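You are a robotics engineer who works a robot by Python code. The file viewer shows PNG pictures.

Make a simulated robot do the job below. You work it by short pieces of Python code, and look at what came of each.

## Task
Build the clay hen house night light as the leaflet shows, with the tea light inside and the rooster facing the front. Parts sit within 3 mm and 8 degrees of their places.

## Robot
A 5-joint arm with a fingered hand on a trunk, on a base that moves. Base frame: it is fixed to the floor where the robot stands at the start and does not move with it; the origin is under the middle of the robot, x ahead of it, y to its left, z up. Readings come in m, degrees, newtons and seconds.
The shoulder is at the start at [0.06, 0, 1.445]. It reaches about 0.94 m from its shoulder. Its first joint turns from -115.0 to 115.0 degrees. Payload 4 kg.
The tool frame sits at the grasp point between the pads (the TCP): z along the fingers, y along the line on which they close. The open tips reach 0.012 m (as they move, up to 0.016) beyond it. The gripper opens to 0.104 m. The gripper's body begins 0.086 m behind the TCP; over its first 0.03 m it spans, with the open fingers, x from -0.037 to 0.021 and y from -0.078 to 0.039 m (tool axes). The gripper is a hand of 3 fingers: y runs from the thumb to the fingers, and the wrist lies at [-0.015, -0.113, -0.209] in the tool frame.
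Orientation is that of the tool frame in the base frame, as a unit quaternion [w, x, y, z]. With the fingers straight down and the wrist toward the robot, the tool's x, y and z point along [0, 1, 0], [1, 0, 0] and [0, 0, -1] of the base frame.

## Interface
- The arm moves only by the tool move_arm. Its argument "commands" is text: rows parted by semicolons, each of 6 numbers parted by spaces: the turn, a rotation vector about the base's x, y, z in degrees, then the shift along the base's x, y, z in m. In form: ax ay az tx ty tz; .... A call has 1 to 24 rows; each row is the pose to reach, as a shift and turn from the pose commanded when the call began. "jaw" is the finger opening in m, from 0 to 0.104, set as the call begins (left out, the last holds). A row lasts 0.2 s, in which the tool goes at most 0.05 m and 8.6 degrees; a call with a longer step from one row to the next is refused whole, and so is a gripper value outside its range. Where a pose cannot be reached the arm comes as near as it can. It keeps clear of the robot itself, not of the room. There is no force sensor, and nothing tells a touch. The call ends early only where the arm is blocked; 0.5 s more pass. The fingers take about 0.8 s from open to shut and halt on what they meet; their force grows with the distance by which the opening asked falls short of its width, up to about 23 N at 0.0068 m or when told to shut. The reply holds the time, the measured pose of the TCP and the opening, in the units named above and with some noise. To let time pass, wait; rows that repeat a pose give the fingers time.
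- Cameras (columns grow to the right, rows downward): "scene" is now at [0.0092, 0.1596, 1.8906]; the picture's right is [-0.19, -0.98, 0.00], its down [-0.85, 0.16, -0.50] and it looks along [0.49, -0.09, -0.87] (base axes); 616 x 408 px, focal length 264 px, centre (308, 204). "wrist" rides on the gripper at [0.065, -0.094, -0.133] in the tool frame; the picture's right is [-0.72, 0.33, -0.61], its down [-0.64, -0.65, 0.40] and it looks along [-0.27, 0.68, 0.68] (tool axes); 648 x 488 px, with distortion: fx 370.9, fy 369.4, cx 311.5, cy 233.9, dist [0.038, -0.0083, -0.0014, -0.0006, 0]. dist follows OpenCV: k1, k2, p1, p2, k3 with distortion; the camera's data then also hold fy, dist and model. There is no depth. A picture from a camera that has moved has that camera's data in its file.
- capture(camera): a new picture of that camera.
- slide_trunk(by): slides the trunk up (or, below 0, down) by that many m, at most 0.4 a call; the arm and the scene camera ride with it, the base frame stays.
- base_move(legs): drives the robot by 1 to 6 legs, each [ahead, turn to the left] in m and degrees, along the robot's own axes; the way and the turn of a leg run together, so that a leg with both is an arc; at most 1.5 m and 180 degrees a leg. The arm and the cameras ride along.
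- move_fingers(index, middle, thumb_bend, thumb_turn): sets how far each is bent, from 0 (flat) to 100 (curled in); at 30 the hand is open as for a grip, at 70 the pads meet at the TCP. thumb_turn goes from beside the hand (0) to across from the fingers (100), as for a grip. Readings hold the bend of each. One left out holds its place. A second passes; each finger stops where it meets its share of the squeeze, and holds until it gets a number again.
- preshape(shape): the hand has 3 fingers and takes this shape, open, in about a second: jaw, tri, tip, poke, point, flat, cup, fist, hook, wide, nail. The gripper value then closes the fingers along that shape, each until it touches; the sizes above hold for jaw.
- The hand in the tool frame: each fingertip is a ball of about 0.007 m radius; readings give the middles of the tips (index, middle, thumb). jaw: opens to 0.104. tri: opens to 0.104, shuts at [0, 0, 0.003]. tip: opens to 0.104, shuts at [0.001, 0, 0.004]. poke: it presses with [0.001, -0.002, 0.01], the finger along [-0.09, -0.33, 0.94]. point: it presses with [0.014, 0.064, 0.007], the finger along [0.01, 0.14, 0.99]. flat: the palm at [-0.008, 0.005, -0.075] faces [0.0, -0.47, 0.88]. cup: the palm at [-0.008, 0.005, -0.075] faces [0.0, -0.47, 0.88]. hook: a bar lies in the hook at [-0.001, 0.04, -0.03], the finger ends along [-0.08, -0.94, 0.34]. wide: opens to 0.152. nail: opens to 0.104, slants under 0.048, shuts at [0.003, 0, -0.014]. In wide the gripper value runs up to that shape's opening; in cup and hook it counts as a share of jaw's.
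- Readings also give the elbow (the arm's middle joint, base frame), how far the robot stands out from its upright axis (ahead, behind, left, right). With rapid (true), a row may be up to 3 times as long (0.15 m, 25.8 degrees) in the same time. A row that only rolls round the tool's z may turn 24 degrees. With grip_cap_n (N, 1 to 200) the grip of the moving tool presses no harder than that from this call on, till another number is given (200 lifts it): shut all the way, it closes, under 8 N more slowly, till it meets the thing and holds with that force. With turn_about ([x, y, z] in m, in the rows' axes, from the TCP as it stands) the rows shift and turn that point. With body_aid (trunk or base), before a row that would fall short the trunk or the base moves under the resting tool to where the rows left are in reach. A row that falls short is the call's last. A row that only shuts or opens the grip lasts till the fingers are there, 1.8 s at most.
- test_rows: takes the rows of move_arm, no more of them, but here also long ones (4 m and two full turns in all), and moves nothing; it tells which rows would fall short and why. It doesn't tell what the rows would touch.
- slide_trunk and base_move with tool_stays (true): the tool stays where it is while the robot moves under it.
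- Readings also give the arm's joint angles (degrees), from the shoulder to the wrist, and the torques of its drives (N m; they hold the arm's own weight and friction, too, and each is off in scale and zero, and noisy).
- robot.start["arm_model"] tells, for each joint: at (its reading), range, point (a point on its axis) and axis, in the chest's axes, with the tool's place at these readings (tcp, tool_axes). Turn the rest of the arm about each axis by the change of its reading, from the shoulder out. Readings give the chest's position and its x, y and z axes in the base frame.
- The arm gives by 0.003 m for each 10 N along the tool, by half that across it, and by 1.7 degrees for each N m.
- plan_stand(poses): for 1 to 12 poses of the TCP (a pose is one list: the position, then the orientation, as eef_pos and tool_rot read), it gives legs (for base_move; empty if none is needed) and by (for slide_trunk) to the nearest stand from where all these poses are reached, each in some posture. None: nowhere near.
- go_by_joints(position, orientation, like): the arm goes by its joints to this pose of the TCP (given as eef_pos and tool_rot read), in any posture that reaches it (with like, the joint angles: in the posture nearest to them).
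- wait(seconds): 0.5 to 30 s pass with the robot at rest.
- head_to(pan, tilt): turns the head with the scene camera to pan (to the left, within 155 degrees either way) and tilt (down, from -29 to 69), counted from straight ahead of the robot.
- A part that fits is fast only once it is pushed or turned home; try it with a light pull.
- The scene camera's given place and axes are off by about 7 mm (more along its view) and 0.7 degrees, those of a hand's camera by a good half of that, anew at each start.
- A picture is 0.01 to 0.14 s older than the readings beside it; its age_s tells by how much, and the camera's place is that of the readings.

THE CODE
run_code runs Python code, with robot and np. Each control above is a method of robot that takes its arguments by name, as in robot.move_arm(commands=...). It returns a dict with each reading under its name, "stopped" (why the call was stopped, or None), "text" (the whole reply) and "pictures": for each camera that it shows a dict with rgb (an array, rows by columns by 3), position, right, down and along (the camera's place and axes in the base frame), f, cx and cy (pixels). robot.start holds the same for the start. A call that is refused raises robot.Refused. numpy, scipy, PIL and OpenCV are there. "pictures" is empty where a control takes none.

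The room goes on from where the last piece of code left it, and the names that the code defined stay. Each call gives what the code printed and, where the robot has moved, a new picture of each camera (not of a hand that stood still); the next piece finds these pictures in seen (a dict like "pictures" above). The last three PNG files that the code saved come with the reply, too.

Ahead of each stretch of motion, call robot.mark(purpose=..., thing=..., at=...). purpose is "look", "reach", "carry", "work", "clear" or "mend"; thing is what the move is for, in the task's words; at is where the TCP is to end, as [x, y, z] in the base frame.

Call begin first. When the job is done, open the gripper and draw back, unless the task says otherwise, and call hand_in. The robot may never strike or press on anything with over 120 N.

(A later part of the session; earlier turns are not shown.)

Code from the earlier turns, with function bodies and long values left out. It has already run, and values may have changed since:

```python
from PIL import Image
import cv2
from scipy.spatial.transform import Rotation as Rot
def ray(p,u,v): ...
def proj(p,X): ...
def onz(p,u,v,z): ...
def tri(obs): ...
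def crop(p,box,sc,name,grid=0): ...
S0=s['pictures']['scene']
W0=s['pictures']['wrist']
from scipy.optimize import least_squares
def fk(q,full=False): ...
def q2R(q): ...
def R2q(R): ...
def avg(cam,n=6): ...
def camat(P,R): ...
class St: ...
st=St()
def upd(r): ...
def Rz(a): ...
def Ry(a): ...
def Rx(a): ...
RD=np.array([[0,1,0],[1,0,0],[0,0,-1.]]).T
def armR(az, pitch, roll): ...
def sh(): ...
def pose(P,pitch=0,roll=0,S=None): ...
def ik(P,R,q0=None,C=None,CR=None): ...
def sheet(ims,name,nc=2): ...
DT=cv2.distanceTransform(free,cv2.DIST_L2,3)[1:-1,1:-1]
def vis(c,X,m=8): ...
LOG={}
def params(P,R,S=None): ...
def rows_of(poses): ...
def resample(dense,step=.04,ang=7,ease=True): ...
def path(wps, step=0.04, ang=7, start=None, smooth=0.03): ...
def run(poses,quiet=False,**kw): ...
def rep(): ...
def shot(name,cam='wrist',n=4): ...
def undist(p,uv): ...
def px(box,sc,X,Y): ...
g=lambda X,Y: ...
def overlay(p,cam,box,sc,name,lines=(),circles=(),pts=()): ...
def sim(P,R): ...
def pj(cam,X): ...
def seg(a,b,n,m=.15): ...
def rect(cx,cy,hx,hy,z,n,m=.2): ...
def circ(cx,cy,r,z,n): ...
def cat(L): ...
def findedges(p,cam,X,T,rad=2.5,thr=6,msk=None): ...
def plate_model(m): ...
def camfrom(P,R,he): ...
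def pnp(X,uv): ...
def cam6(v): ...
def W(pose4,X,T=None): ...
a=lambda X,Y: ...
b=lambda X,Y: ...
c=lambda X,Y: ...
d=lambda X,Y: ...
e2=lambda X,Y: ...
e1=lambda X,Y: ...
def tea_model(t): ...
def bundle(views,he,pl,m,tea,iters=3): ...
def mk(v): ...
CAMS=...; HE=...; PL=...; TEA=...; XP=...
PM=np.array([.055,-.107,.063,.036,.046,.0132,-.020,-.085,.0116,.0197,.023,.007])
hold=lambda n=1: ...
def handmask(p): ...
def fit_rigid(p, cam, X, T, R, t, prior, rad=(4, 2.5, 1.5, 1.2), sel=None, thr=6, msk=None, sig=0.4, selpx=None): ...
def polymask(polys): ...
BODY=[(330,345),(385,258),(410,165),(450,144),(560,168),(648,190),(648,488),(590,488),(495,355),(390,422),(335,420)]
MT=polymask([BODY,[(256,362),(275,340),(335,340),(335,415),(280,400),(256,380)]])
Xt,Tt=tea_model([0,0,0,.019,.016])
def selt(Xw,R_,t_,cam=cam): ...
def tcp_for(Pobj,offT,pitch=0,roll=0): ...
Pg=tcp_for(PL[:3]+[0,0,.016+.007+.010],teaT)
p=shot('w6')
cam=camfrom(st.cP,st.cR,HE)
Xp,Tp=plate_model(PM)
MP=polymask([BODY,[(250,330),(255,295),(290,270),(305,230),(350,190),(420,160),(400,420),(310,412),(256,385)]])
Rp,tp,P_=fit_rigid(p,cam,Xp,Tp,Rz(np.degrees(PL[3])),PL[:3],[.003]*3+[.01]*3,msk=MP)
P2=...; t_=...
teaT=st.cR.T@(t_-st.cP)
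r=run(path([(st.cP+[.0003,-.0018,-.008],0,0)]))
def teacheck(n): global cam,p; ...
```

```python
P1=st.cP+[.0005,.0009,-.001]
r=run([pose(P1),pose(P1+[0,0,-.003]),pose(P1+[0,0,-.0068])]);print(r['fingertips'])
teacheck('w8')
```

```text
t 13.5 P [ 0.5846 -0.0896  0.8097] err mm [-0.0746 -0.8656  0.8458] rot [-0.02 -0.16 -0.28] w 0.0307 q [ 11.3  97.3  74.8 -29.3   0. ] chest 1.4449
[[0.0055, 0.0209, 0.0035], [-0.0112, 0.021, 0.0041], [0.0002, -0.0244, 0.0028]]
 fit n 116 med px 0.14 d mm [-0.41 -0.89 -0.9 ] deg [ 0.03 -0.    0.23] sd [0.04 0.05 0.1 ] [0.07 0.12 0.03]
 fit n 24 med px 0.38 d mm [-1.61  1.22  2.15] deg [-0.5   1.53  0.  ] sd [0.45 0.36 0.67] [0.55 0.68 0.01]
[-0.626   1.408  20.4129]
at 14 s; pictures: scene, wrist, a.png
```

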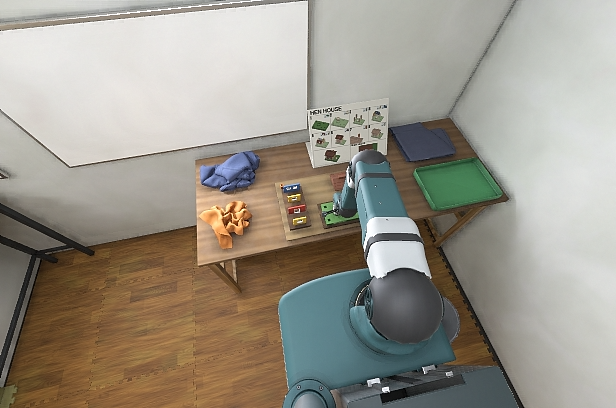

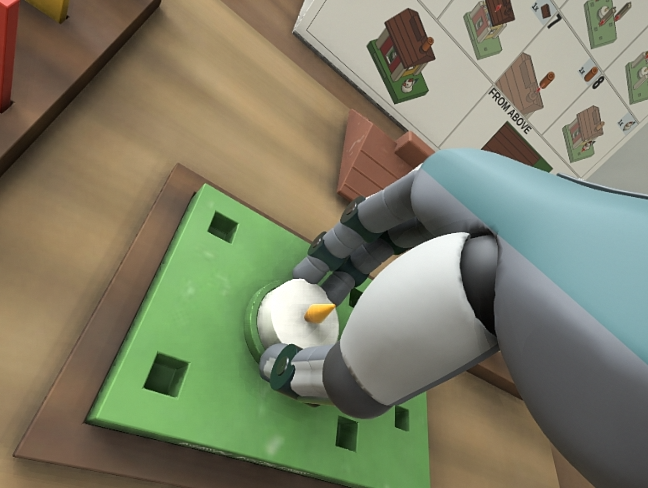

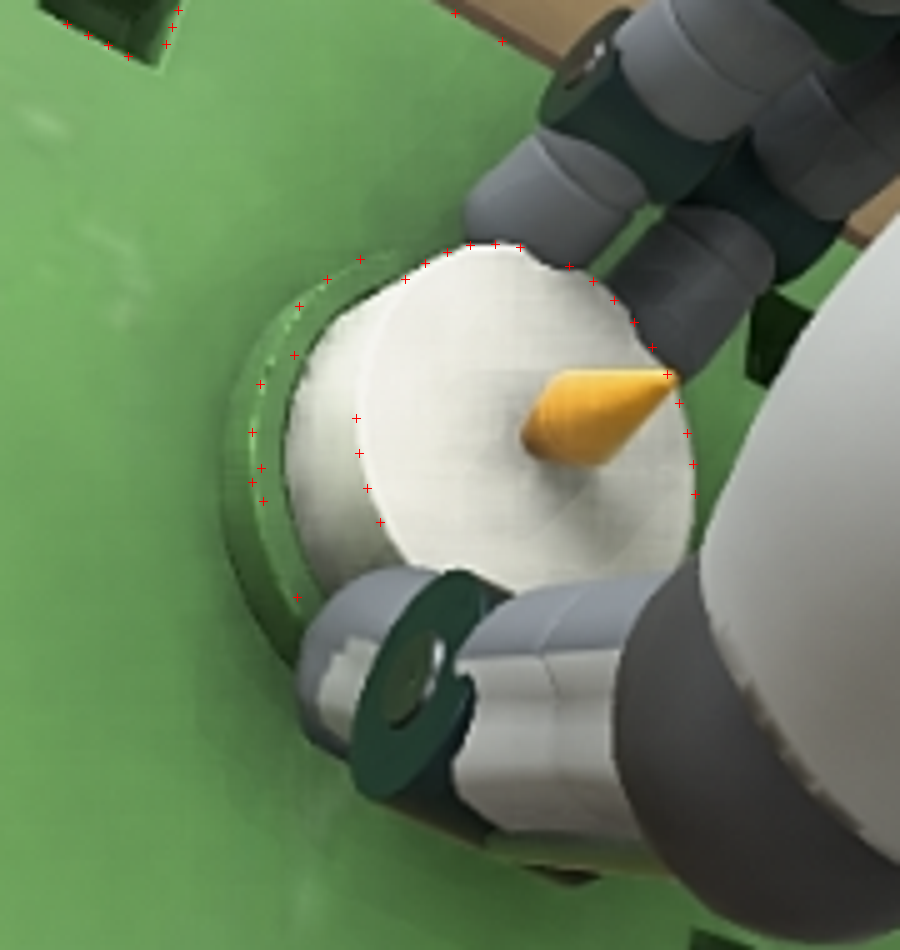

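```python
r=run([pose(st.cP+[0,0,-.0012])])
robot.mark(purpose='clear',thing='tea light',at=[.57,-.10,.90])
r=run(hold(2),jaw=.05)
r=run(path([(st.cP+[0,0,.05],0,0),([.56,-.11,.92],0,0)]))
p=shot('w9');cam=camfrom(st.cP,st.cR,HE)
Rp,tp,P_=fit_rigid(p,cam,*cat([(Xp[:-64],Tp[:-64])]),Rz(np.degrees(PL[3])),PL[:3],[.003]*3+[.01]*3,msk=MP)
overlay(p,cam,(60,150,460,488),3,'a.png',pts=np.vstack([P_,(Xt[:40]+[0,0,.016])@Rp.T+tp]))
for n,u in dict(wall1=(470,300),wall2=(523,407),wall0=(425,220),leftleg=(241,292),Lwall1=(37,258),Lwall2=(10,385),stand=(93,254),back=(150,235)).items():print(n,onz(S0,*u,0))
for n,u in dict(wallA=(160,143),wallB=(310,355),wallC=(405,485),foot=(192,198),bucketbot=(190,365),base1=(14,433),base2=(92,456),base3=(112,487)).items():print(n,onz(W0,*u,0),onz(W0,*u,.25))
for u in[(168,350),(274,350),(222,293),(215,405)]:print('rim',onz(W0,*u,.25),onz(W0,*u,.3))
for u in[(198,264),(503,195)]:print('table',onz(S0,*u,.762))
print(onz(W0,341,55,.762),onz(LOG['w1'],0,348,.762),onz(LOG['w1'],340,303,.762))
```

```text
t 14.2 P [ 0.5848 -0.0896  0.8096] err mm [ 0.1254 -0.8656  1.9458] rot [-0.12 -0.4  -0.11] w 0.0303 q [ 11.3  97.4  74.8 -29.4   0. ] chest 1.4448
t 15.5 P [ 0.5837 -0.0896  0.8062] err mm [-0.9746 -0.8656 -1.4542] rot [-0.09 -0.07 -0.27] w 0.0501 q [ 11.3  97.7  74.3 -29.2   0. ] chest 1.4448
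t 16.7 P [ 0.5585 -0.109   0.9203] err mm [-1.5  1.   0.3] rot [0.   0.   0.24] w 0.05 q [ 13.8  77.5  99.1 -33.7   0. ] chest 1.4448
 fit n 129 med px 0.14 d mm [-0.28 -3.14  0.02] deg [ 0.07  0.35 -0.17] sd [0.07 0.05 0.22] [0.17 0.15 0.05]
wall1 [ 0.1225 -0.9897  0.    ]
wall2 [-0.4758 -1.0033  0.    ]
wall0 [ 0.7535 -0.9333  0.    ]
leftleg [0.4685 0.5455 0.    ]
Lwall1 [0.9953 2.0126 0.    ]
Lwall2 [0.1877 1.9253 0.    ]
stand [0.9504 1.6122 0.    ]
back [ 1.0297  1.2109 -0.    ]
wallA [ 0.7971 -0.9677  0.    ] [ 0.6675 -0.7877  0.25  ]
wallB [-0.1783 -1.0005  0.    ] [-0.096  -0.8134  0.25  ]
wallC [-0.798  -1.0378  0.    ] [-0.5811 -0.8427  0.25  ]
foot [ 0.5584 -0.9493  0.    ] [ 0.4807 -0.7733  0.25  ]
bucketbot [ 0.0742 -0.6103  0.    ] [ 0.1017 -0.508   0.25  ]
base1 [ 0.1963 -0.2186  0.    ] [ 0.1973 -0.2013  0.25  ]
base2 [ 0.0474 -0.3066  0.    ] [ 0.0807 -0.2702  0.25  ]
base3 [-0.0407 -0.3062  0.    ] [ 0.0117 -0.2699  0.25  ]
rim [ 0.1608 -0.4854  0.25  ] [ 0.163  -0.4662  0.3   ]
rim [-0.0105 -0.7201  0.25  ] [ 0.0013 -0.6879  0.3   ]
rim [ 0.2027 -0.6831  0.25  ] [ 0.2026 -0.6529  0.3   ]
rim [-0.0093 -0.5055  0.25  ] [ 0.0024 -0.4852  0.3   ]
table [0.4374 0.5669 0.762 ]
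table [ 0.512 -0.935  0.762]
[ 0.5203 -0.9937  0.762 ] [ 0.4768 -0.0042  0.762 ] [ 0.4933 -0.3625  0.762 ]
at 17 s; pictures: scene, wrist, a.png
```

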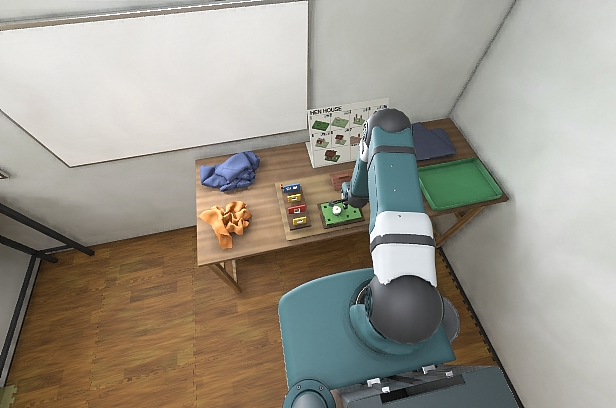

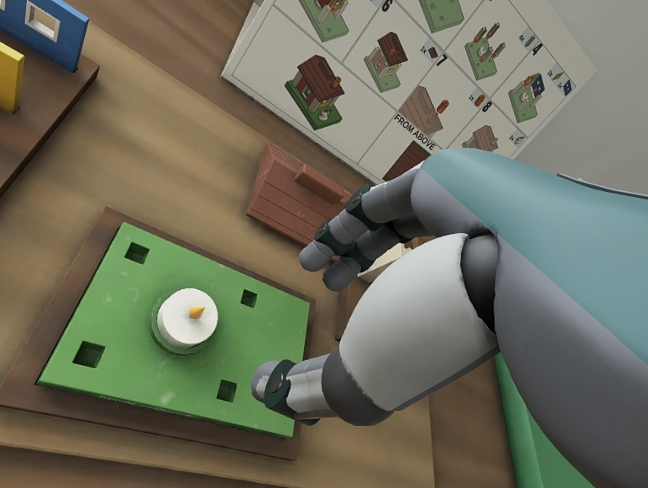

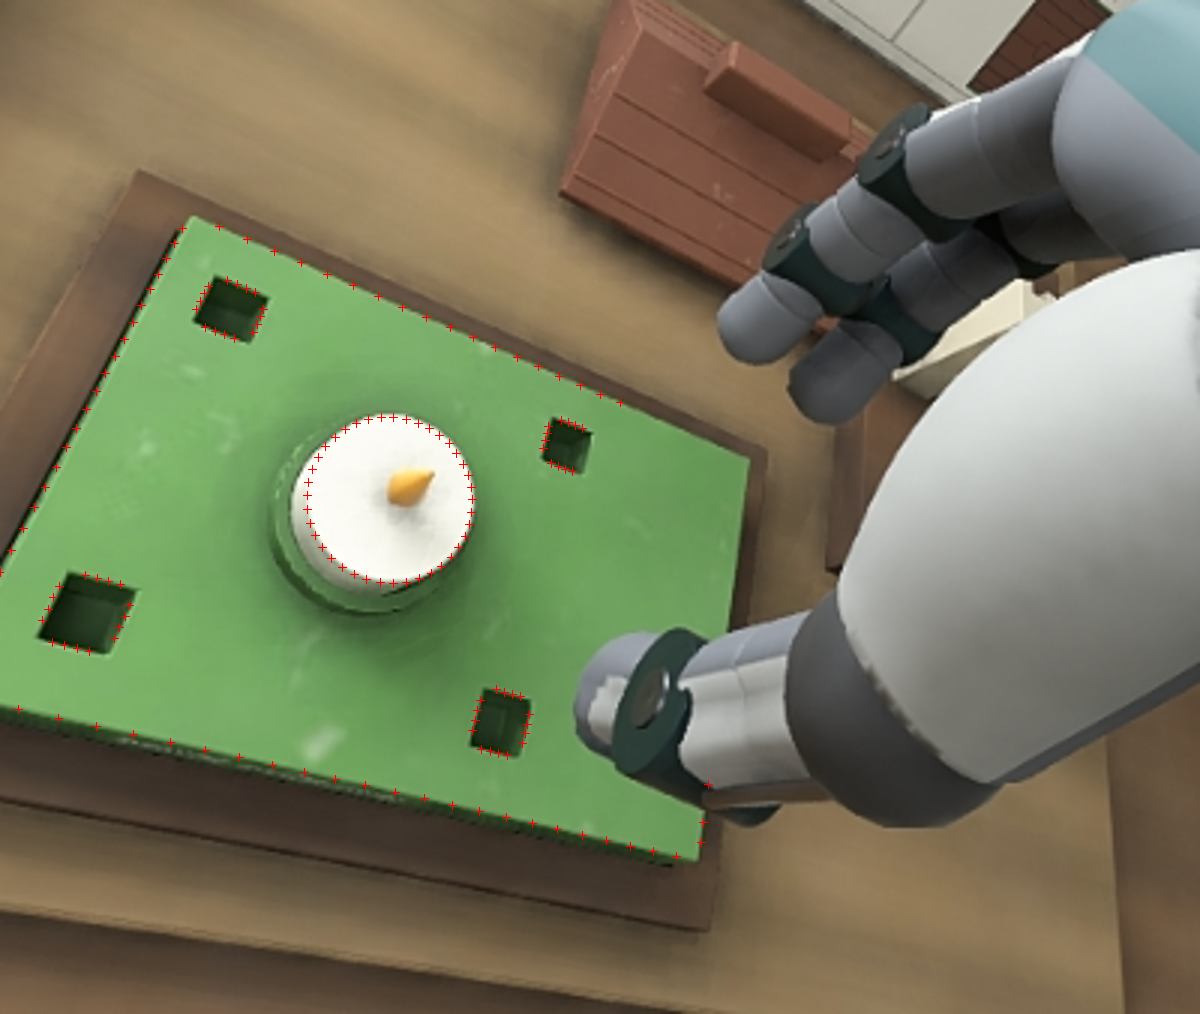

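```python
ct=camfrom(np.zeros(3),np.eye(3),HE)
def onx(c,u,v,x):
    o,d=ray(c,u,v);return o+d*(x-o[0])/d[0]
for n,u in dict(th30=(260.5,415),th50=(275.5,384),th56=(285,367),thMP30=(333,380)).items():print(n,onx(ct,*u,.009),onx(ct,*u,.011))
for n,u in dict(dip30=(333,213),pip30=(358,196.5),dip49=(325,229),pip49=(358,198),dip59=(317,241),pip59=(351,206)).items():print(n,onx(ct,*u,.0135),onx(ct,*u,.015))
for z in(1.35,1.45):
    for n,u in dict(chFL=(280,297),chFM=(380,267),chBL=(287,385),chBR=(455,358),colL=(345,403),colR=(497,366),pole=(310,402)).items():print(z,n,onz(S0,*u,z))
p=shot('w9b');cam=camfrom(st.cP,st.cR,HE)
print(p['position']-cam['position'],np.abs(p['rgb'].astype(int)-LOG['w9']['rgb']).mean())
Rp,tp,P_=fit_rigid(p,cam,Xp[:-64],Tp[:-64],Rz(np.degrees(PL[3])),PL[:3],[.003]*3+[.01]*3,msk=MP)
for k in('lf','rBL','rFL','hFL','hBL','rRL'):print(k,pj(cam,XP[k]))
overlay(p,cam,(200,50,380,250),6,'a.png',pts=[XP[k] for k in('lf','rBL','rFL','hFL','hBL','rRL')])
crop(W0,(0,90,420,488),3,'b.png',20)
```

```text
th30 [ 0.009  -0.0548 -0.0177] [ 0.011  -0.0561 -0.0217]
th50 [ 0.009  -0.0443 -0.0189] [ 0.011  -0.046  -0.0229]
th56 [ 0.009  -0.0382 -0.0206] [ 0.011  -0.0401 -0.0244]
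thMP30 [ 0.009  -0.0473 -0.0503] [ 0.011  -0.0489 -0.0532]
dip30 [ 0.0135  0.0502 -0.0119] [ 0.015   0.0463 -0.0153]
pip30 [ 0.0135  0.0499 -0.0308] [ 0.015   0.0459 -0.0337]
dip49 [ 0.0135  0.0376 -0.0113] [ 0.015   0.034  -0.0148]
pip49 [ 0.0135  0.0481 -0.0314] [ 0.015   0.0442 -0.0343]
dip59 [ 0.0135  0.0301 -0.0087] [ 0.015   0.0267 -0.0122]
pip59 [ 0.0135  0.0444 -0.0279] [ 0.015   0.0406 -0.0308]
1.35 chFL [0.1166 0.1952 1.35  ]
1.35 chFM [ 0.1371 -0.0171  1.35  ]
1.35 chBL [-0.0276  0.2029  1.35  ]
1.35 chBR [-0.044  -0.0952  1.35  ]
1.35 colL [-0.0698  0.1125  1.35  ]
1.35 colR [-0.069  -0.1618  1.35  ]
1.35 pole [-0.0577  0.169   1.35  ]
1.45 chFL [0.0968 0.1886 1.45  ]
1.45 chFM [0.1134 0.0156 1.45  ]
1.45 chBL [-0.0208  0.1949  1.45  ]
1.45 chBR [-0.0342 -0.0481  1.45  ]
1.45 colL [-0.0552  0.1212  1.45  ]
1.45 colR [-0.0545 -0.1024  1.45  ]
1.45 pole [-0.0453  0.1673  1.45  ]
[-0.0037  0.0008 -0.0006] 5.469766157323079
 fit n 129 med px 0.14 d mm [-0.28 -3.14  0.02] deg [ 0.08  0.34 -0.17] sd [0.07 0.05 0.22] [0.17 0.15 0.05]
lf [[229.3006  71.5671]]
rBL [[264.2631 139.4749]]
rFL [[243.0962 210.8992]]
hFL [[300.3005 169.7749]]
hBL [[301.8467 160.1203]]
rRL [[271.6791 156.425 ]]
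at 17 s; pictures: a.png, b.png
```

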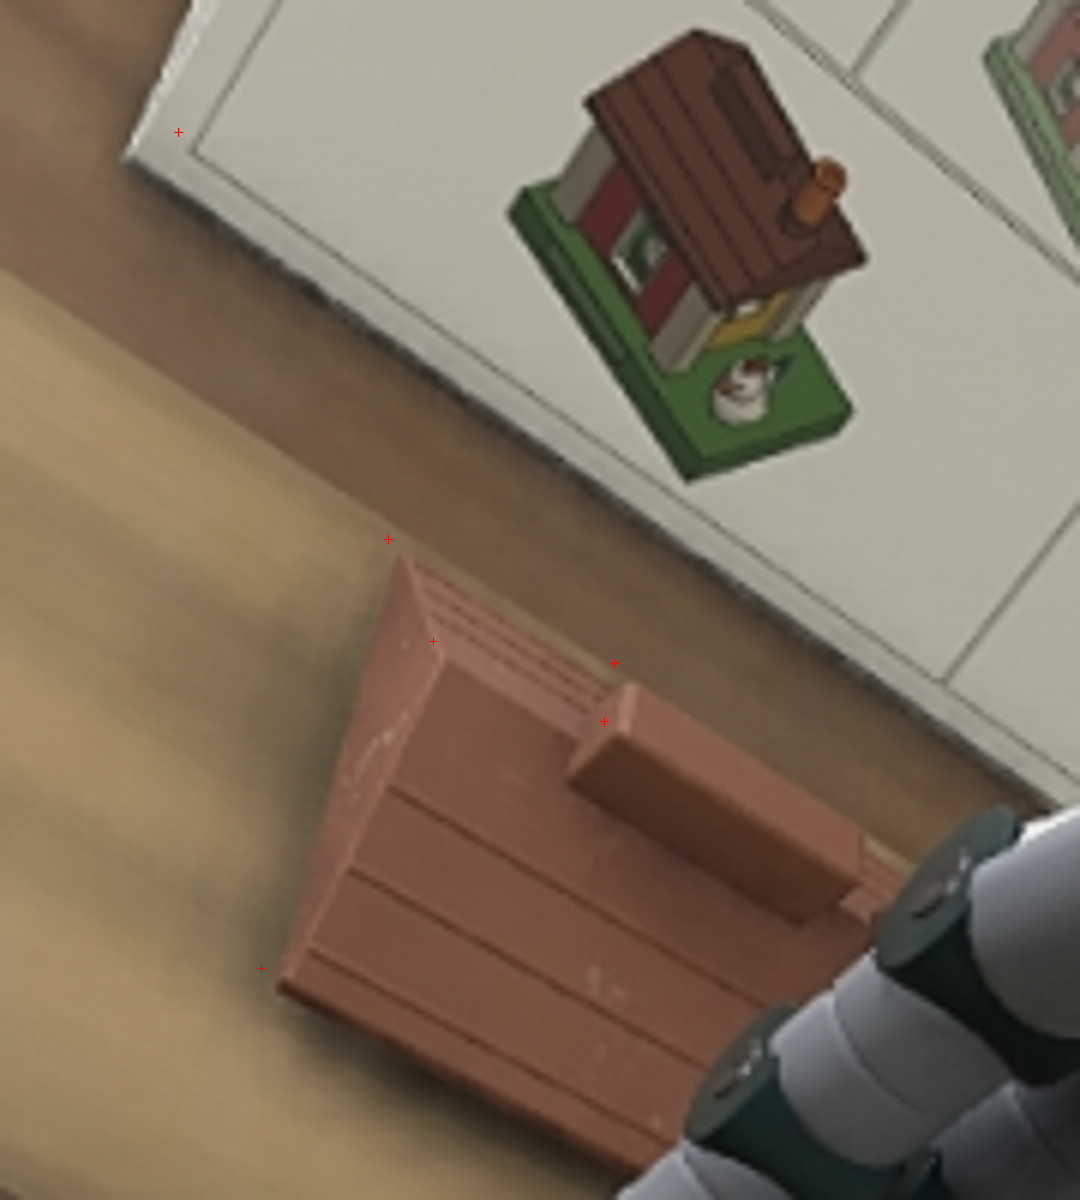

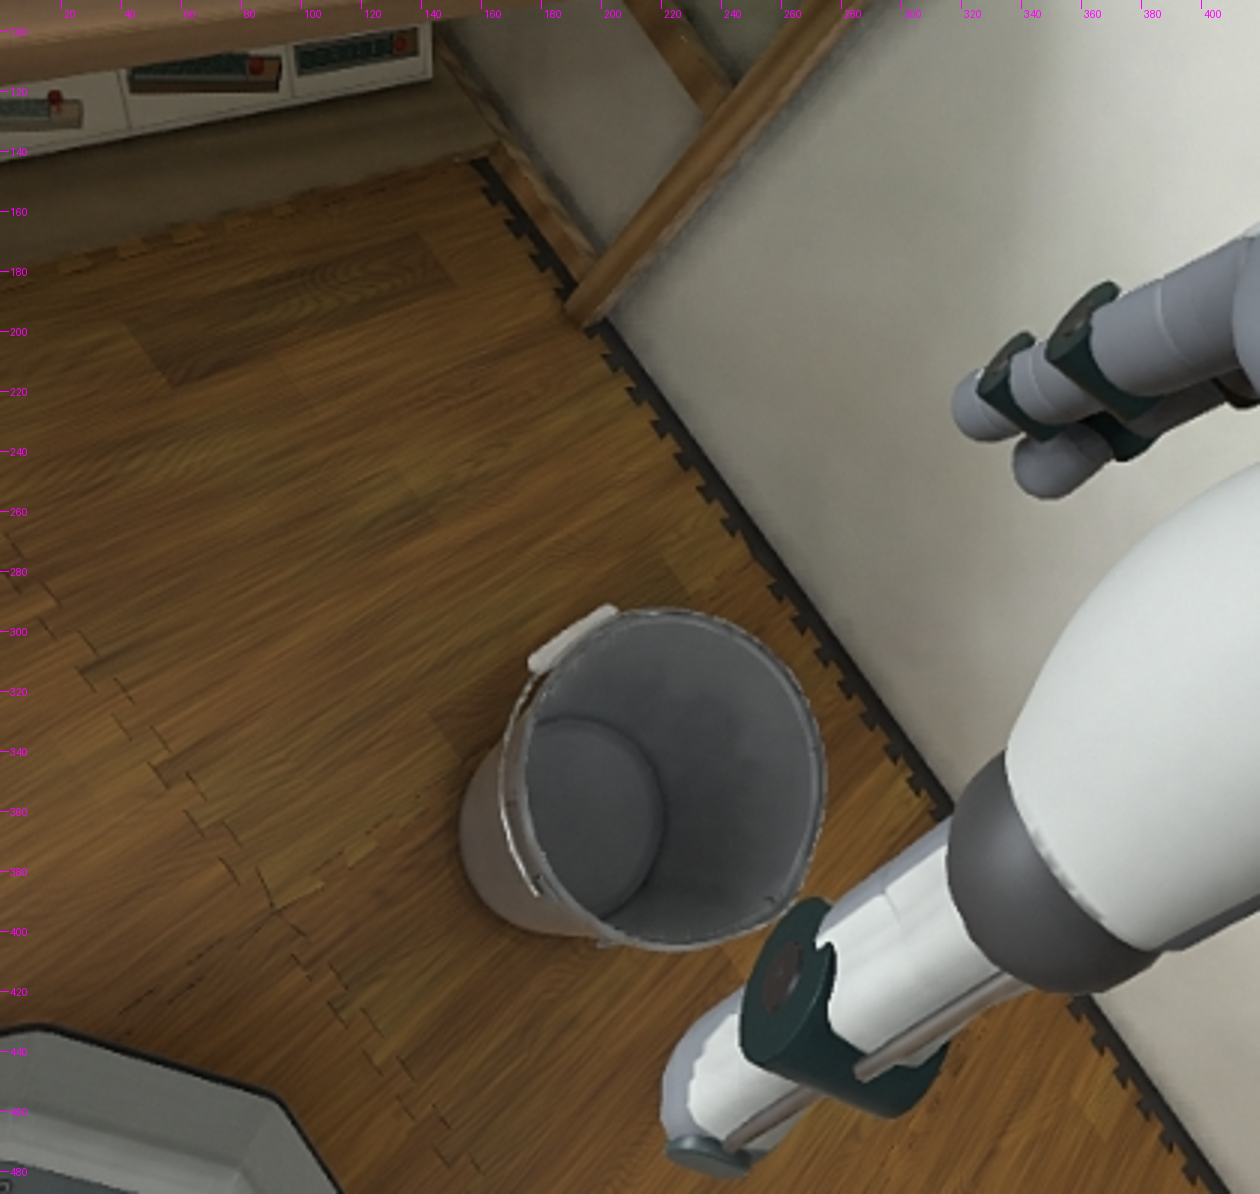

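```python
def hidden(X,cam,boxes,R,t,eps=.0004):
    # boxes in object frame (R,t); X world points
    o=(X-t)@R;c=(cam['position']-t)@R;d=c-o;L=np.linalg.norm(d,axis=1);d=d/L[:,None];h=np.zeros(len(X),bool)
    d=np.where(abs(d)<1e-9,1e-9,d)
    for lo,hi in boxes:
        a=(np.array(lo)+5e-5-o)/d;b=(np.array(hi)-5e-5-o)/d;t0=np.minimum(a,b).max(1);t1=np.maximum(a,b).min(1)
        h|=(t1>np.maximum(t0,0)+eps)&(t0<L)
    return h
def post_model(q,peg=False):
    a,H,gw,gd=q[:4];h=a/2;g=gw/2
    poly=[(-h,-h),(h,-h),(h,-g),(h-gd,-g),(h-gd,g),(h,g),(h,h),(g,h),(g,h-gd),(-g,h-gd),(-g,h),(-h,h)]
    L=[]
    for i,(p0,p1) in enumerate(zip(poly,poly[1:]+poly[:1])):
        n=6 if i in(0,11) else 2 if i in(3,8) else 1
        L.append(seg((*p0,H),(*p1,H),n,.2 if n>2 else .35 if n==2 else .5))
        if i in(0,11,1,5,6,10):L.append(seg((*p0,0),(*p1,0),n,.2 if n>1 else .5))
        if i in(0,1,2,5,6,7,10,11):L.append(seg((*p0,0),(*p0,H),12,.08))
    B=[((-h,-h,0),(h-gd,h-gd,H)),((-h,-h,0),(h,-g,H)),((-h,-h,0),(-g,h,H)),((g,g,0),(h,h,H))]
    return (*cat(L),B)
PQ=np.array([.018,.062,.008,.0045])
ZR=.787
C1=CAMS['w1']
PO={}
for k,(uv,yaw) in dict(A=((385,368),-90),B=((795,440),90),C=((468,727),0),D=((897,770),0)).items():
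    X=onz(C1,*px((235,85),9,*uv),.8495);PO[k]=np.r_[X[:2],ZR,np.radians(yaw+2.2)]
print(PO)
MW=(DT>3).astype(np.uint8)
def postvis(cam,poses,k,q):
    X,T,B=post_model(q);Xw,Tw=W(poses[k],X,T);ok=np.ones(len(X),bool)
    for j,po in poses.items(): ok&=~hidden(Xw,cam,B,Rz(np.degrees(po[3])),po[:3])
    return Xw,Tw,ok
ks=list(PO)
for it in range(5):
    E=[]
    for n in('w1','w2','w3'):
        for k in ks:
            Xw,Tw,ok=postvis(CAMS[n],PO,k,PQ);uv,nn,o2=findedges(LOG[n],CAMS[n],Xw,Tw,rad=1.5 if it<2 else 1,msk=MW);E.append((n,k,uv,nn,ok&o2))
    def un(z):return z[:4],{k:np.r_[z[5+3*i:7+3*i],z[4],z[7+3*i]] for i,k in enumerate(ks)}
    def f(z):
        q,po=un(z);X=post_model(q)[0]
        return np.concatenate([((pj(CAMS[n],W(po[k],X))-uv)*nn).sum(1)[ok] for n,k,uv,nn,ok in E]+[[(z[4]-ZR)*300]])
    o=least_squares(f,np.r_[PQ,PO['A'][2],np.ravel([PO[k][[0,1,3]] for k in ks])],loss='soft_l1',f_scale=.3,x_scale=1e-3);PQ,PO=un(o.x)
print(PQ*1000,np.median(abs(o.fun)));print({k:(v[:3],np.degrees(v[3]).round(1)) for k,v in PO.items()})
overlay(LOG['w1'],CAMS['w1'],(235,105,355,215),9,'a.png',pts=np.vstack([postvis(C1,PO,k,PQ)[0][postvis(C1,PO,k,PQ)[2]] for k in ks]))
```

```text
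{'A': array([ 0.707 , -0.2608,  0.787 , -1.5324]), 'B': array([ 0.7087, -0.3293,  0.787 ,  1.6092]), 'C': array([ 0.6473, -0.2631,  0.787 ,  0.0384]), 'D': array([ 0.6501, -0.3332,  0.787 ,  0.0384])}
[17.7221 61.1388  7.6117  3.812 ] 0.11934744088424305
{'A': (array([ 0.7073, -0.2613,  0.7882]), np.float64(-87.6)), 'B': (array([ 0.71  , -0.331 ,  0.7882]), np.float64(92.5)), 'C': (array([ 0.6472, -0.2635,  0.7882]), np.float64(2.7)), 'D': (array([ 0.6501, -0.3334,  0.7882]), np.float64(2.2))}
at 17 s; pictures: a.png
```

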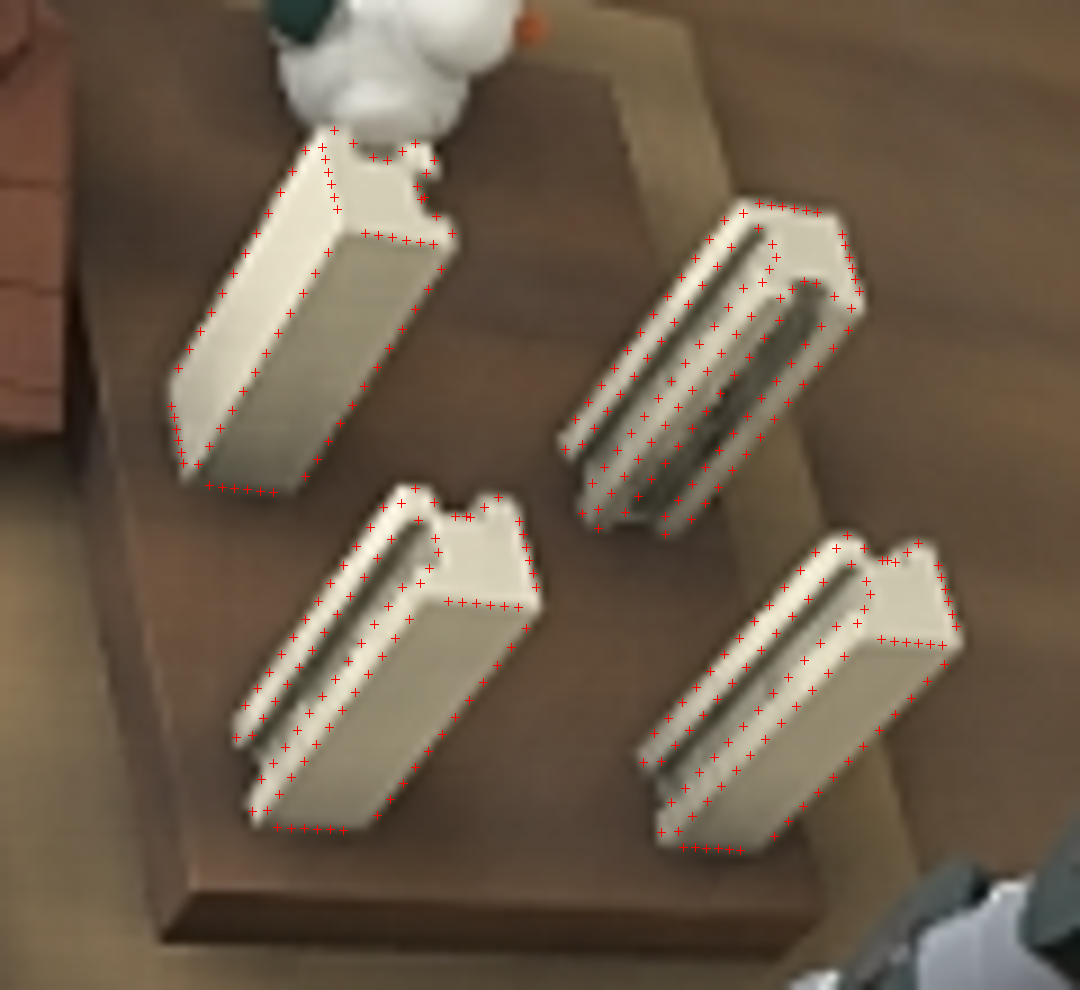

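```python
from scipy.optimize import brentq
PQ=np.array([.018,.062,.0076,.004]);
for k in PO: PO[k][2]=.7875
YAW=2.3
FM=np.array([-.002,0,.0037])
def grasp(pt,yaw,offT=FM,S=None,tilt=0):
    def g(th):
        R=Rz(yaw)@Rx(th)@Ry(tilt)@RD;return pt-R@offT,R
    th=brentq(lambda th:params(*g(th),S)[2],-75,75)
    P,R=g(th);pi,ro,_,az=params(P,R,S);return P,R,pi,ro,th,az
def fitpose(Rwant,key,keyT,S=None,w=(1,1,.6),x0=None):
    # reachable pose whose point keyT sits at key and whose turn is nearest Rwant
    P0_=key-Rwant@keyT;x=params(P0_,Rwant,S)[:2] if x0 is None else x0
    def mkp(x):
        P=P0_
        for i in range(4):
            _,R=pose(P,x[0],x[1],S);P=key-R@keyT
        return P,R
    f=lambda x:np.degrees(Rot.from_matrix(mkp(x)[1]@Rwant.T).as_rotvec())*w
    o=least_squares(f,x);P,R=mkp(o.x);return P,o.x[0],o.x[1],o.fun/w
up=lambda h:np.array([0,0,h])
def capsmask(r=None):
    # pixels free of the hand
    tips=np.array((r or st.r)['fingertips']);ct=camfrom(np.zeros(3),np.eye(3),HE);m_=polymask([BODY])
    def cap(a,b,ra,rb):
        for t in np.linspace(0,1,12):
            X=a+(b-a)*t;u=pj(ct,X)[0];dd=X-ct['position'];rad=(ra+(rb-ra)*t)*371/(dd@ct['along'])*1.04+1.5
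            cv2.circle(m_,(int(round(u[0])),int(round(u[1]))),int(rad),0,-1)
    for i in(0,1):
        t=tips[i];k=np.array([t[0],t[1]*.45+.031,-.028]);cap(t,k,.007,.0105);cap(k,np.array([t[0],.04,-.07]),.0105,.012)
    t=tips[2];k=np.array([0,t[1]*.55-.0245,-.0205]);cap(t,k,.0082,.0125);cap(k,np.array([0,-.047,-.05]),.012,.014)
    return m_
Xo,To,Bo=post_model(PQ)
def fitpost(p,cam,R,t,prior,others=(),rad=(4,2.5,1.5,1.2)):
    def sel(Xw,R_,t_):
        ok=~hidden(Xw,cam,Bo,R_,t_)
        for (B,Rr,tt) in others: ok&=~hidden(Xw,cam,B,Rr,tt)
        return ok
    return fit_rigid(p,cam,Xo,To,R,t,prior,rad=rad,sel=sel,msk=capsmask())
G=grasp(PO['D'][:3]+up(.050),YAW);print(G[0],G[2:],ik(G[0],G[1]))
pp=path([(G[0]+up(.085),G[2],G[3]),(G[0]+up(.032),G[2],G[3])])
print(robot.test_rows(commands=rows_of(pp))['text'])
robot.mark(purpose='reach',thing='post for the front right corner',at=list(G[0]))
r=run(pp,jaw=.038,grip_cap_n=20);print(r['fingertips'])
p=shot('w10');cam=camfrom(st.cP,st.cR,HE)
oth=lambda k:[(Bo,Rz(np.degrees(v[3])),v[:3]) for j,v in PO.items() if j!=k]
R_,t_,P_=fitpost(p,cam,Rz(np.degrees(PO['D'][3])),PO['D'][:3],[.003,.003,.001,.005,.005,.01],oth('D'))
im=overlay(p,cam,(60,150,420,488),3,'a.png',pts=P_,circles=[(st.cP+st.cR@t,.007) for t in np.array(r['fingertips'])])
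Image.fromarray(p['rgb']//2+(p['rgb']//2)*capsmask()[...,None]).save('b.png')
```

```text
[ 0.65   -0.3299  0.8399] (np.float64(7.339670651899986), np.float64(-39.542428887016705), -26.41880973406687, np.float64(-28.261989172167034)) (array([ 28.2697, 106.5702,  40.7398, -11.6427, -39.546 ]), array([ 0.0003,  0.0005, -0.    , -0.007 ,  0.0038, -0.0072]))
every row is in reach
fingertips at the last pose, as now bent (base frame): [[0.681, -0.324, 0.866], [0.682, -0.34, 0.874], [0.616, -0.333, 0.87]]
t 18.9 P [ 0.6495 -0.3308  0.8728] err mm [-0.4571 -0.8514  0.8763] rot [ 0.02 -0.09 -0.2 ] w 0.0373 q [ 28.4  98.7  51.7 -14.8 -39.5] chest 1.4449
[[0.006, 0.0257, 0.0048], [-0.011, 0.0264, 0.0039], [0.0005, -0.0267, 0.0022]]
 fit n 91 med px 0.11 d mm [ 1.03 -1.46 -2.53] deg [0.22 0.16 0.32] sd [0.18 0.23 0.3 ] [0.16 0.12 0.23]
at 19 s; pictures: scene, wrist, a.png, b.png
```

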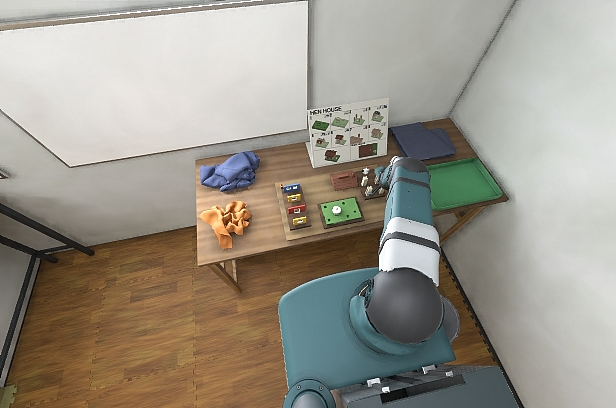

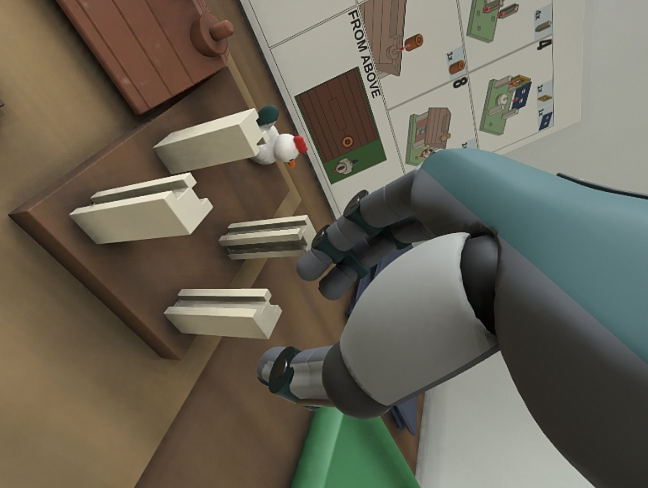

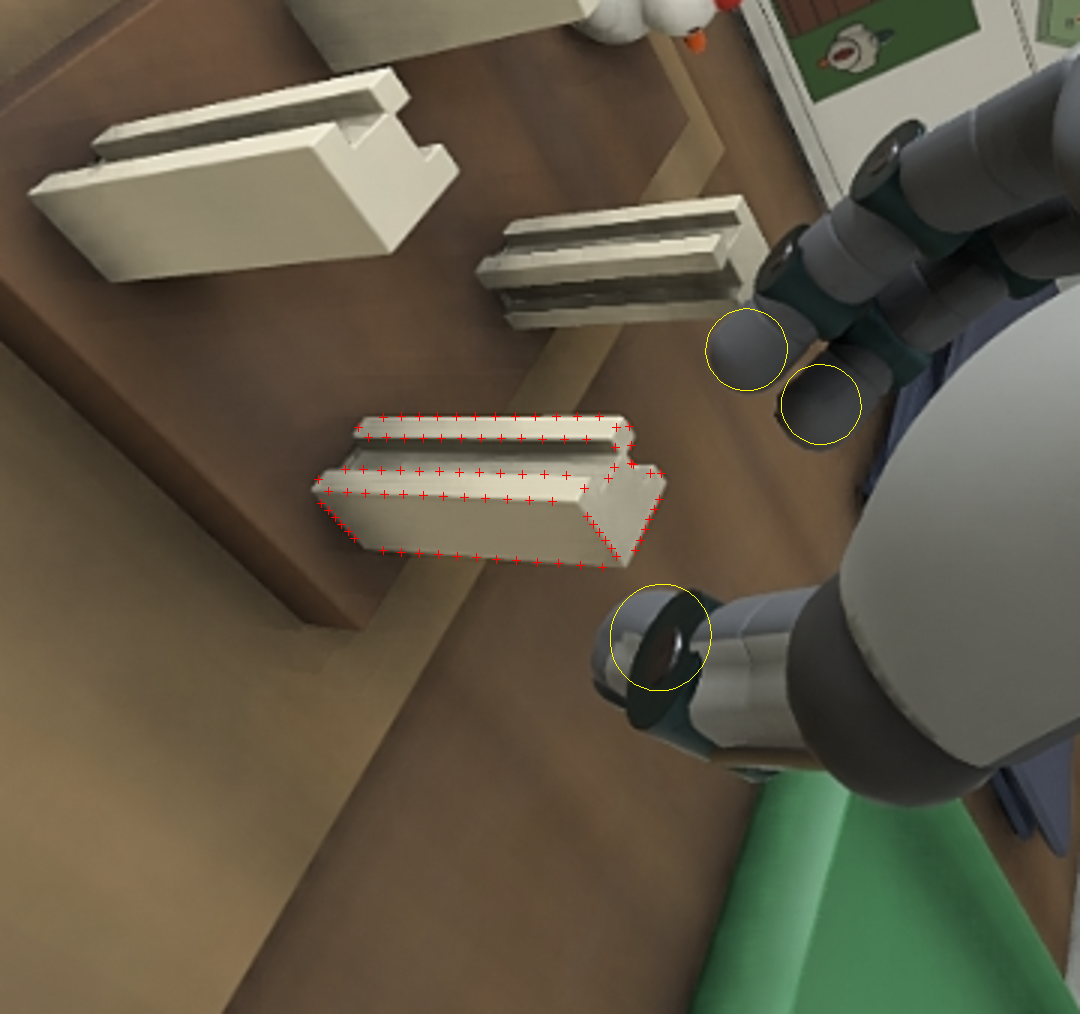

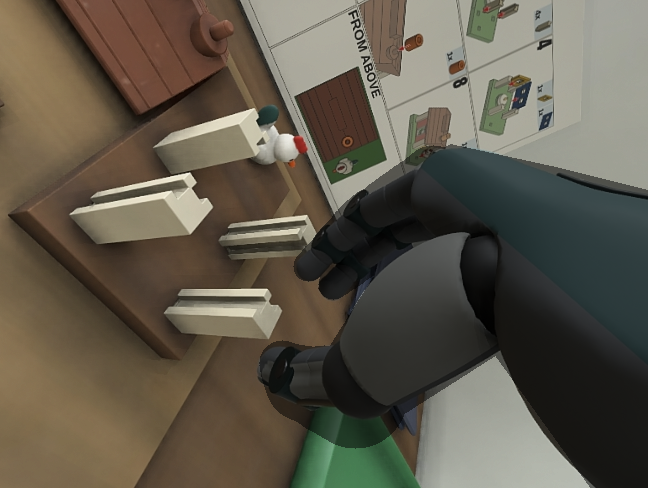

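```python
def camvec(c): return np.r_[c['position'],Rot.from_matrix(np.stack([c['right'],c['down'],c['along']],1)).as_rotvec()]
base={'A':(.06,.07,-90),'B':(.06,0,90),'C':(0,.07,0),'D':(0,0,0)}
def mkpo(z): return {k:np.r_[W(np.r_[.6501,-.3334,.7875,np.radians(2.3)],np.array([[b[0],b[1],0]]))[0]+np.r_[z[3*i:3*i+2],0],np.radians(b[2]+2.3)+z[3*i+2]] for i,(k,b) in enumerate(base.items())}
c10=dict(cam);c10['position']=cam['position']-(t_-PO['D'][:3])
vs={'w1':camvec(CAMS['w1']),'w10':camvec(c10)};zz=np.r_[PQ,np.zeros(12),vs['w1'],vs['w10']];ms={'w1':MW,'w10':capsmask()}
for it in range(5):
    E=[];po=mkpo(zz[4:16])
    for i,n in enumerate(vs):
        c=cam6(zz[16+6*i:22+6*i])
        for k in po:
            Xw,Tw,ok=postvis(c,po,k,zz[:4]);uv,nn,o2=findedges(LOG[n],c,Xw,Tw,rad=2.5 if it<2 else 1,msk=ms[n]);E.append((i,k,uv,nn,ok&o2))
    def f(z):
        X=post_model(z[:4])[0];po=mkpo(z[4:16])
        return np.concatenate([((pj(cam6(z[16+6*i:22+6*i]),W(po[k],X))-uv)*nn).sum(1)[ok]/.3 for i,k,uv,nn,ok in E]+[z[4:16]/np.tile([.0001,.0001,.01],4)])
    o=least_squares(f,zz,loss='soft_l1',x_scale=1e-3);zz=o.x
print(zz[:16]*1000,np.median(abs(o.fun))*.3)
print((zz[16:22]-vs['w1'])*1000,(zz[22:]-camvec(cam))*1000)
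c=cam6(zz[22:]);po=mkpo(zz[4:16])
overlay(p,c,(60,95,330,350),5,'a.png',pts=np.vstack([postvis(c,po,k,zz[:4])[0][postvis(c,po,k,zz[:4])[2]] for k in ks]))
crop(p,(240,95,320,180),12,'b.png',10)
```

```text
[17.6959 61.6605  7.5968  3.9933  0.0006 -0.0095  6.6066 -0.0137 -0.0016  0.7246  0.0041  0.0216  3.3162  0.0089 -0.0102  0.4938] 0.08334858345455816
[ 0.7921  0.5781  1.2144  0.884   3.5316 -3.9926] [ 0.1526  0.7806  0.9962 -3.1112 -3.6245 -0.5383]
at 19 s; pictures: a.png, b.png
```

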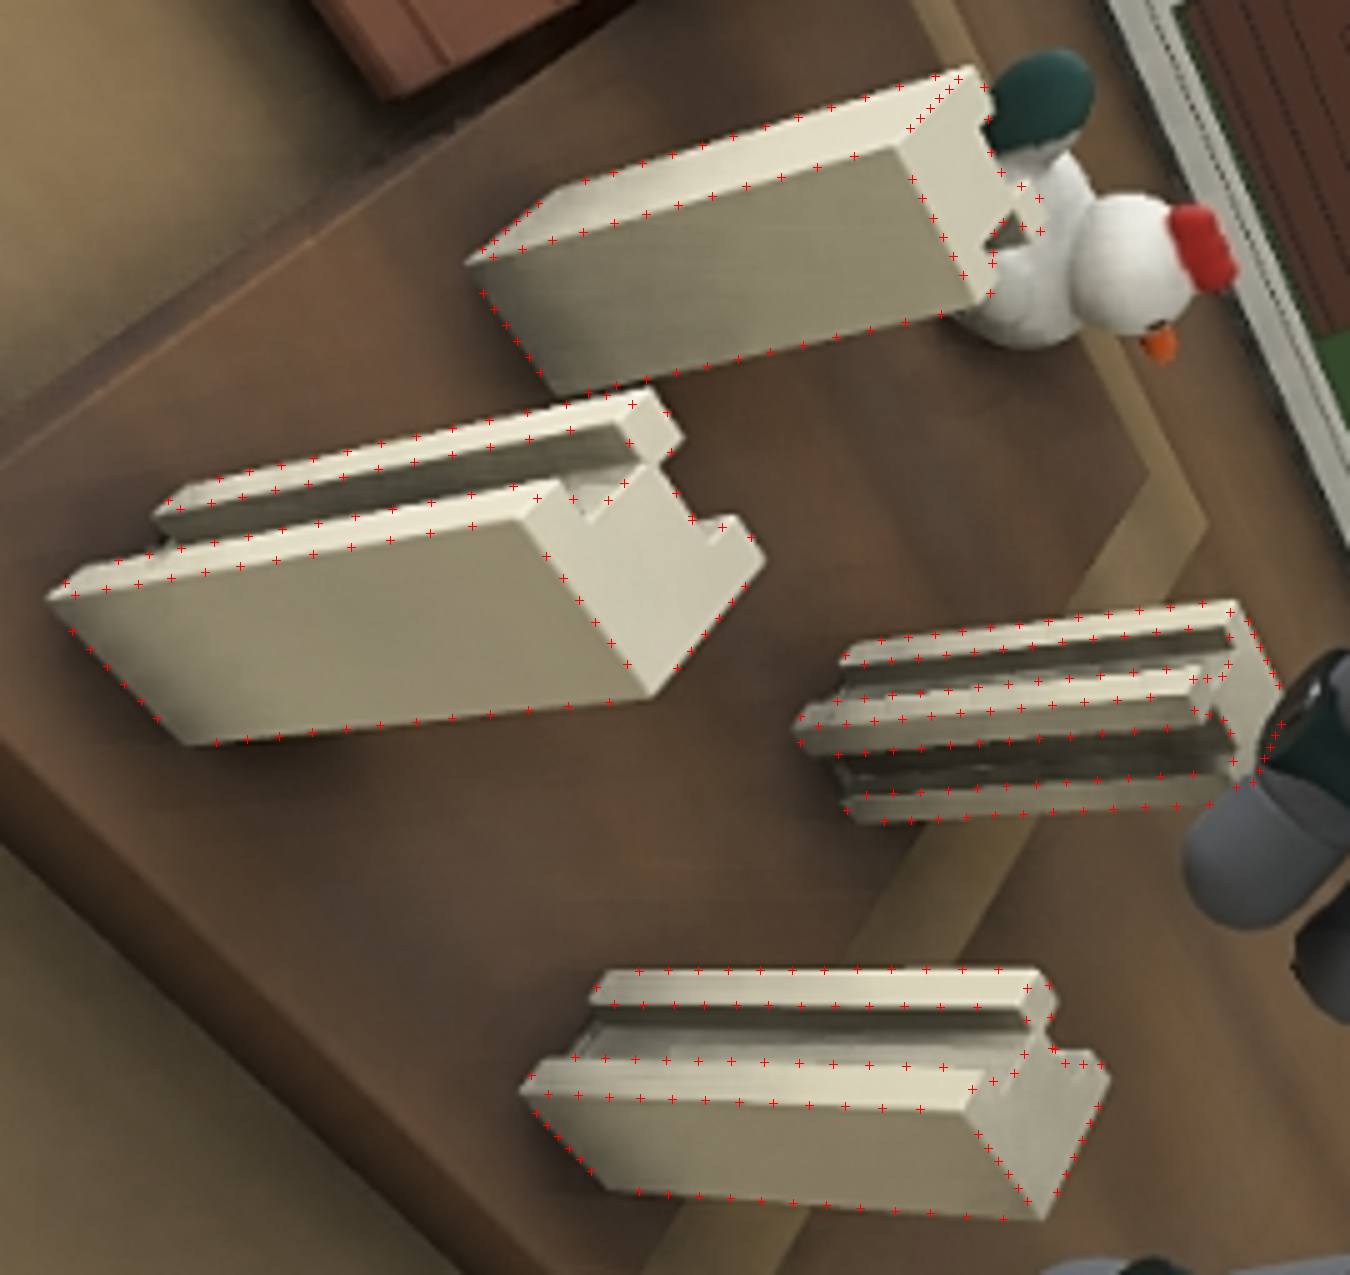

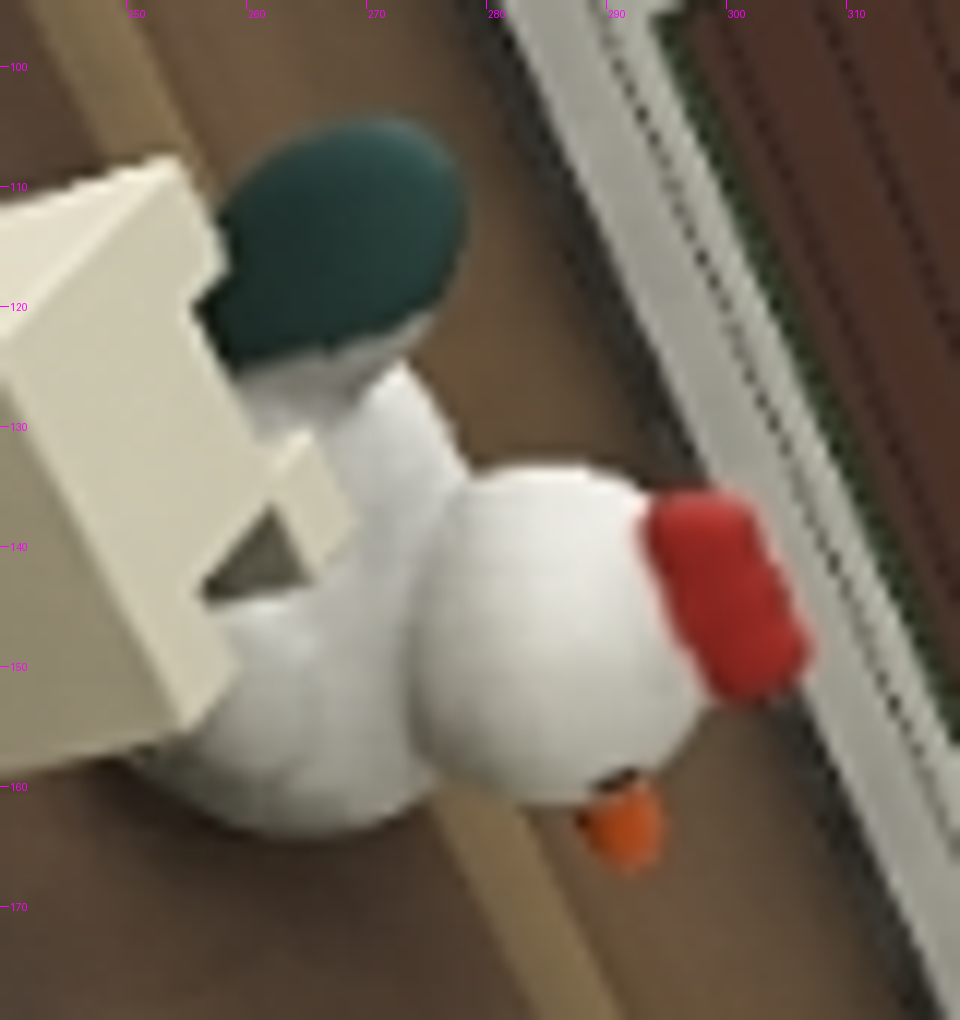

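```python
PQ=np.array([.0177,.0618,.0076,.004]);Xo,To,Bo=post_model(PQ)
R_,t_,P_=fitpost(p,cam,Rz(np.degrees(PO['D'][3])),PO['D'][:3],[.003,.003,.002,.005,.005,.01],oth('D'))
G=grasp(t_+up(.050),YAW);print(G[0],G[2:])
r=run(path([(G[0]+up(.015),G[2],G[3]),(G[0],G[2],G[3])],step=.02))
p=shot('w11');cam=camfrom(st.cP,st.cR,HE)
R_,t_,P_=fitpost(p,cam,R_,t_,[.003,.003,.002,.005,.005,.01]);print(R_.T@(st.cP+st.cR@FM-t_)*1000)
overlay(p,cam,(180,230,380,410),5,'a.png',pts=P_,circles=[(st.cP+st.cR@t,.007) for t in np.array(r['fingertips'])])
```

```text
fit n 91 med px 0.10 d mm [ 0.09 -0.3  -1.03] deg [ 0.03 -0.01  0.23] sd [0.18 0.23 0.31] [0.16 0.12 0.23]
[ 0.65   -0.3302  0.8389] (np.float64(7.3455669834069255), np.float64(-39.556711913031116), -26.43040420049961, np.float64(-28.27220386285189))
t 19.8 P [ 0.6496 -0.3311  0.8402] err mm [-0.4476 -0.8555  1.3065] rot [ 0.11 -0.17 -0.18] w 0.0373 q [ 28.4 106.8  40.5 -11.7 -39.5] chest 1.4449
 fit n 89 med px 0.11 d mm [-0.01 -0.25 -0.07] deg [-0.05  0.1   0.05] sd [0.16 0.2  0.2 ] [0.16 0.12 0.23]
[-0.0633  0.2342 50.0747]
at 20 s; pictures: scene, wrist, a.png
```

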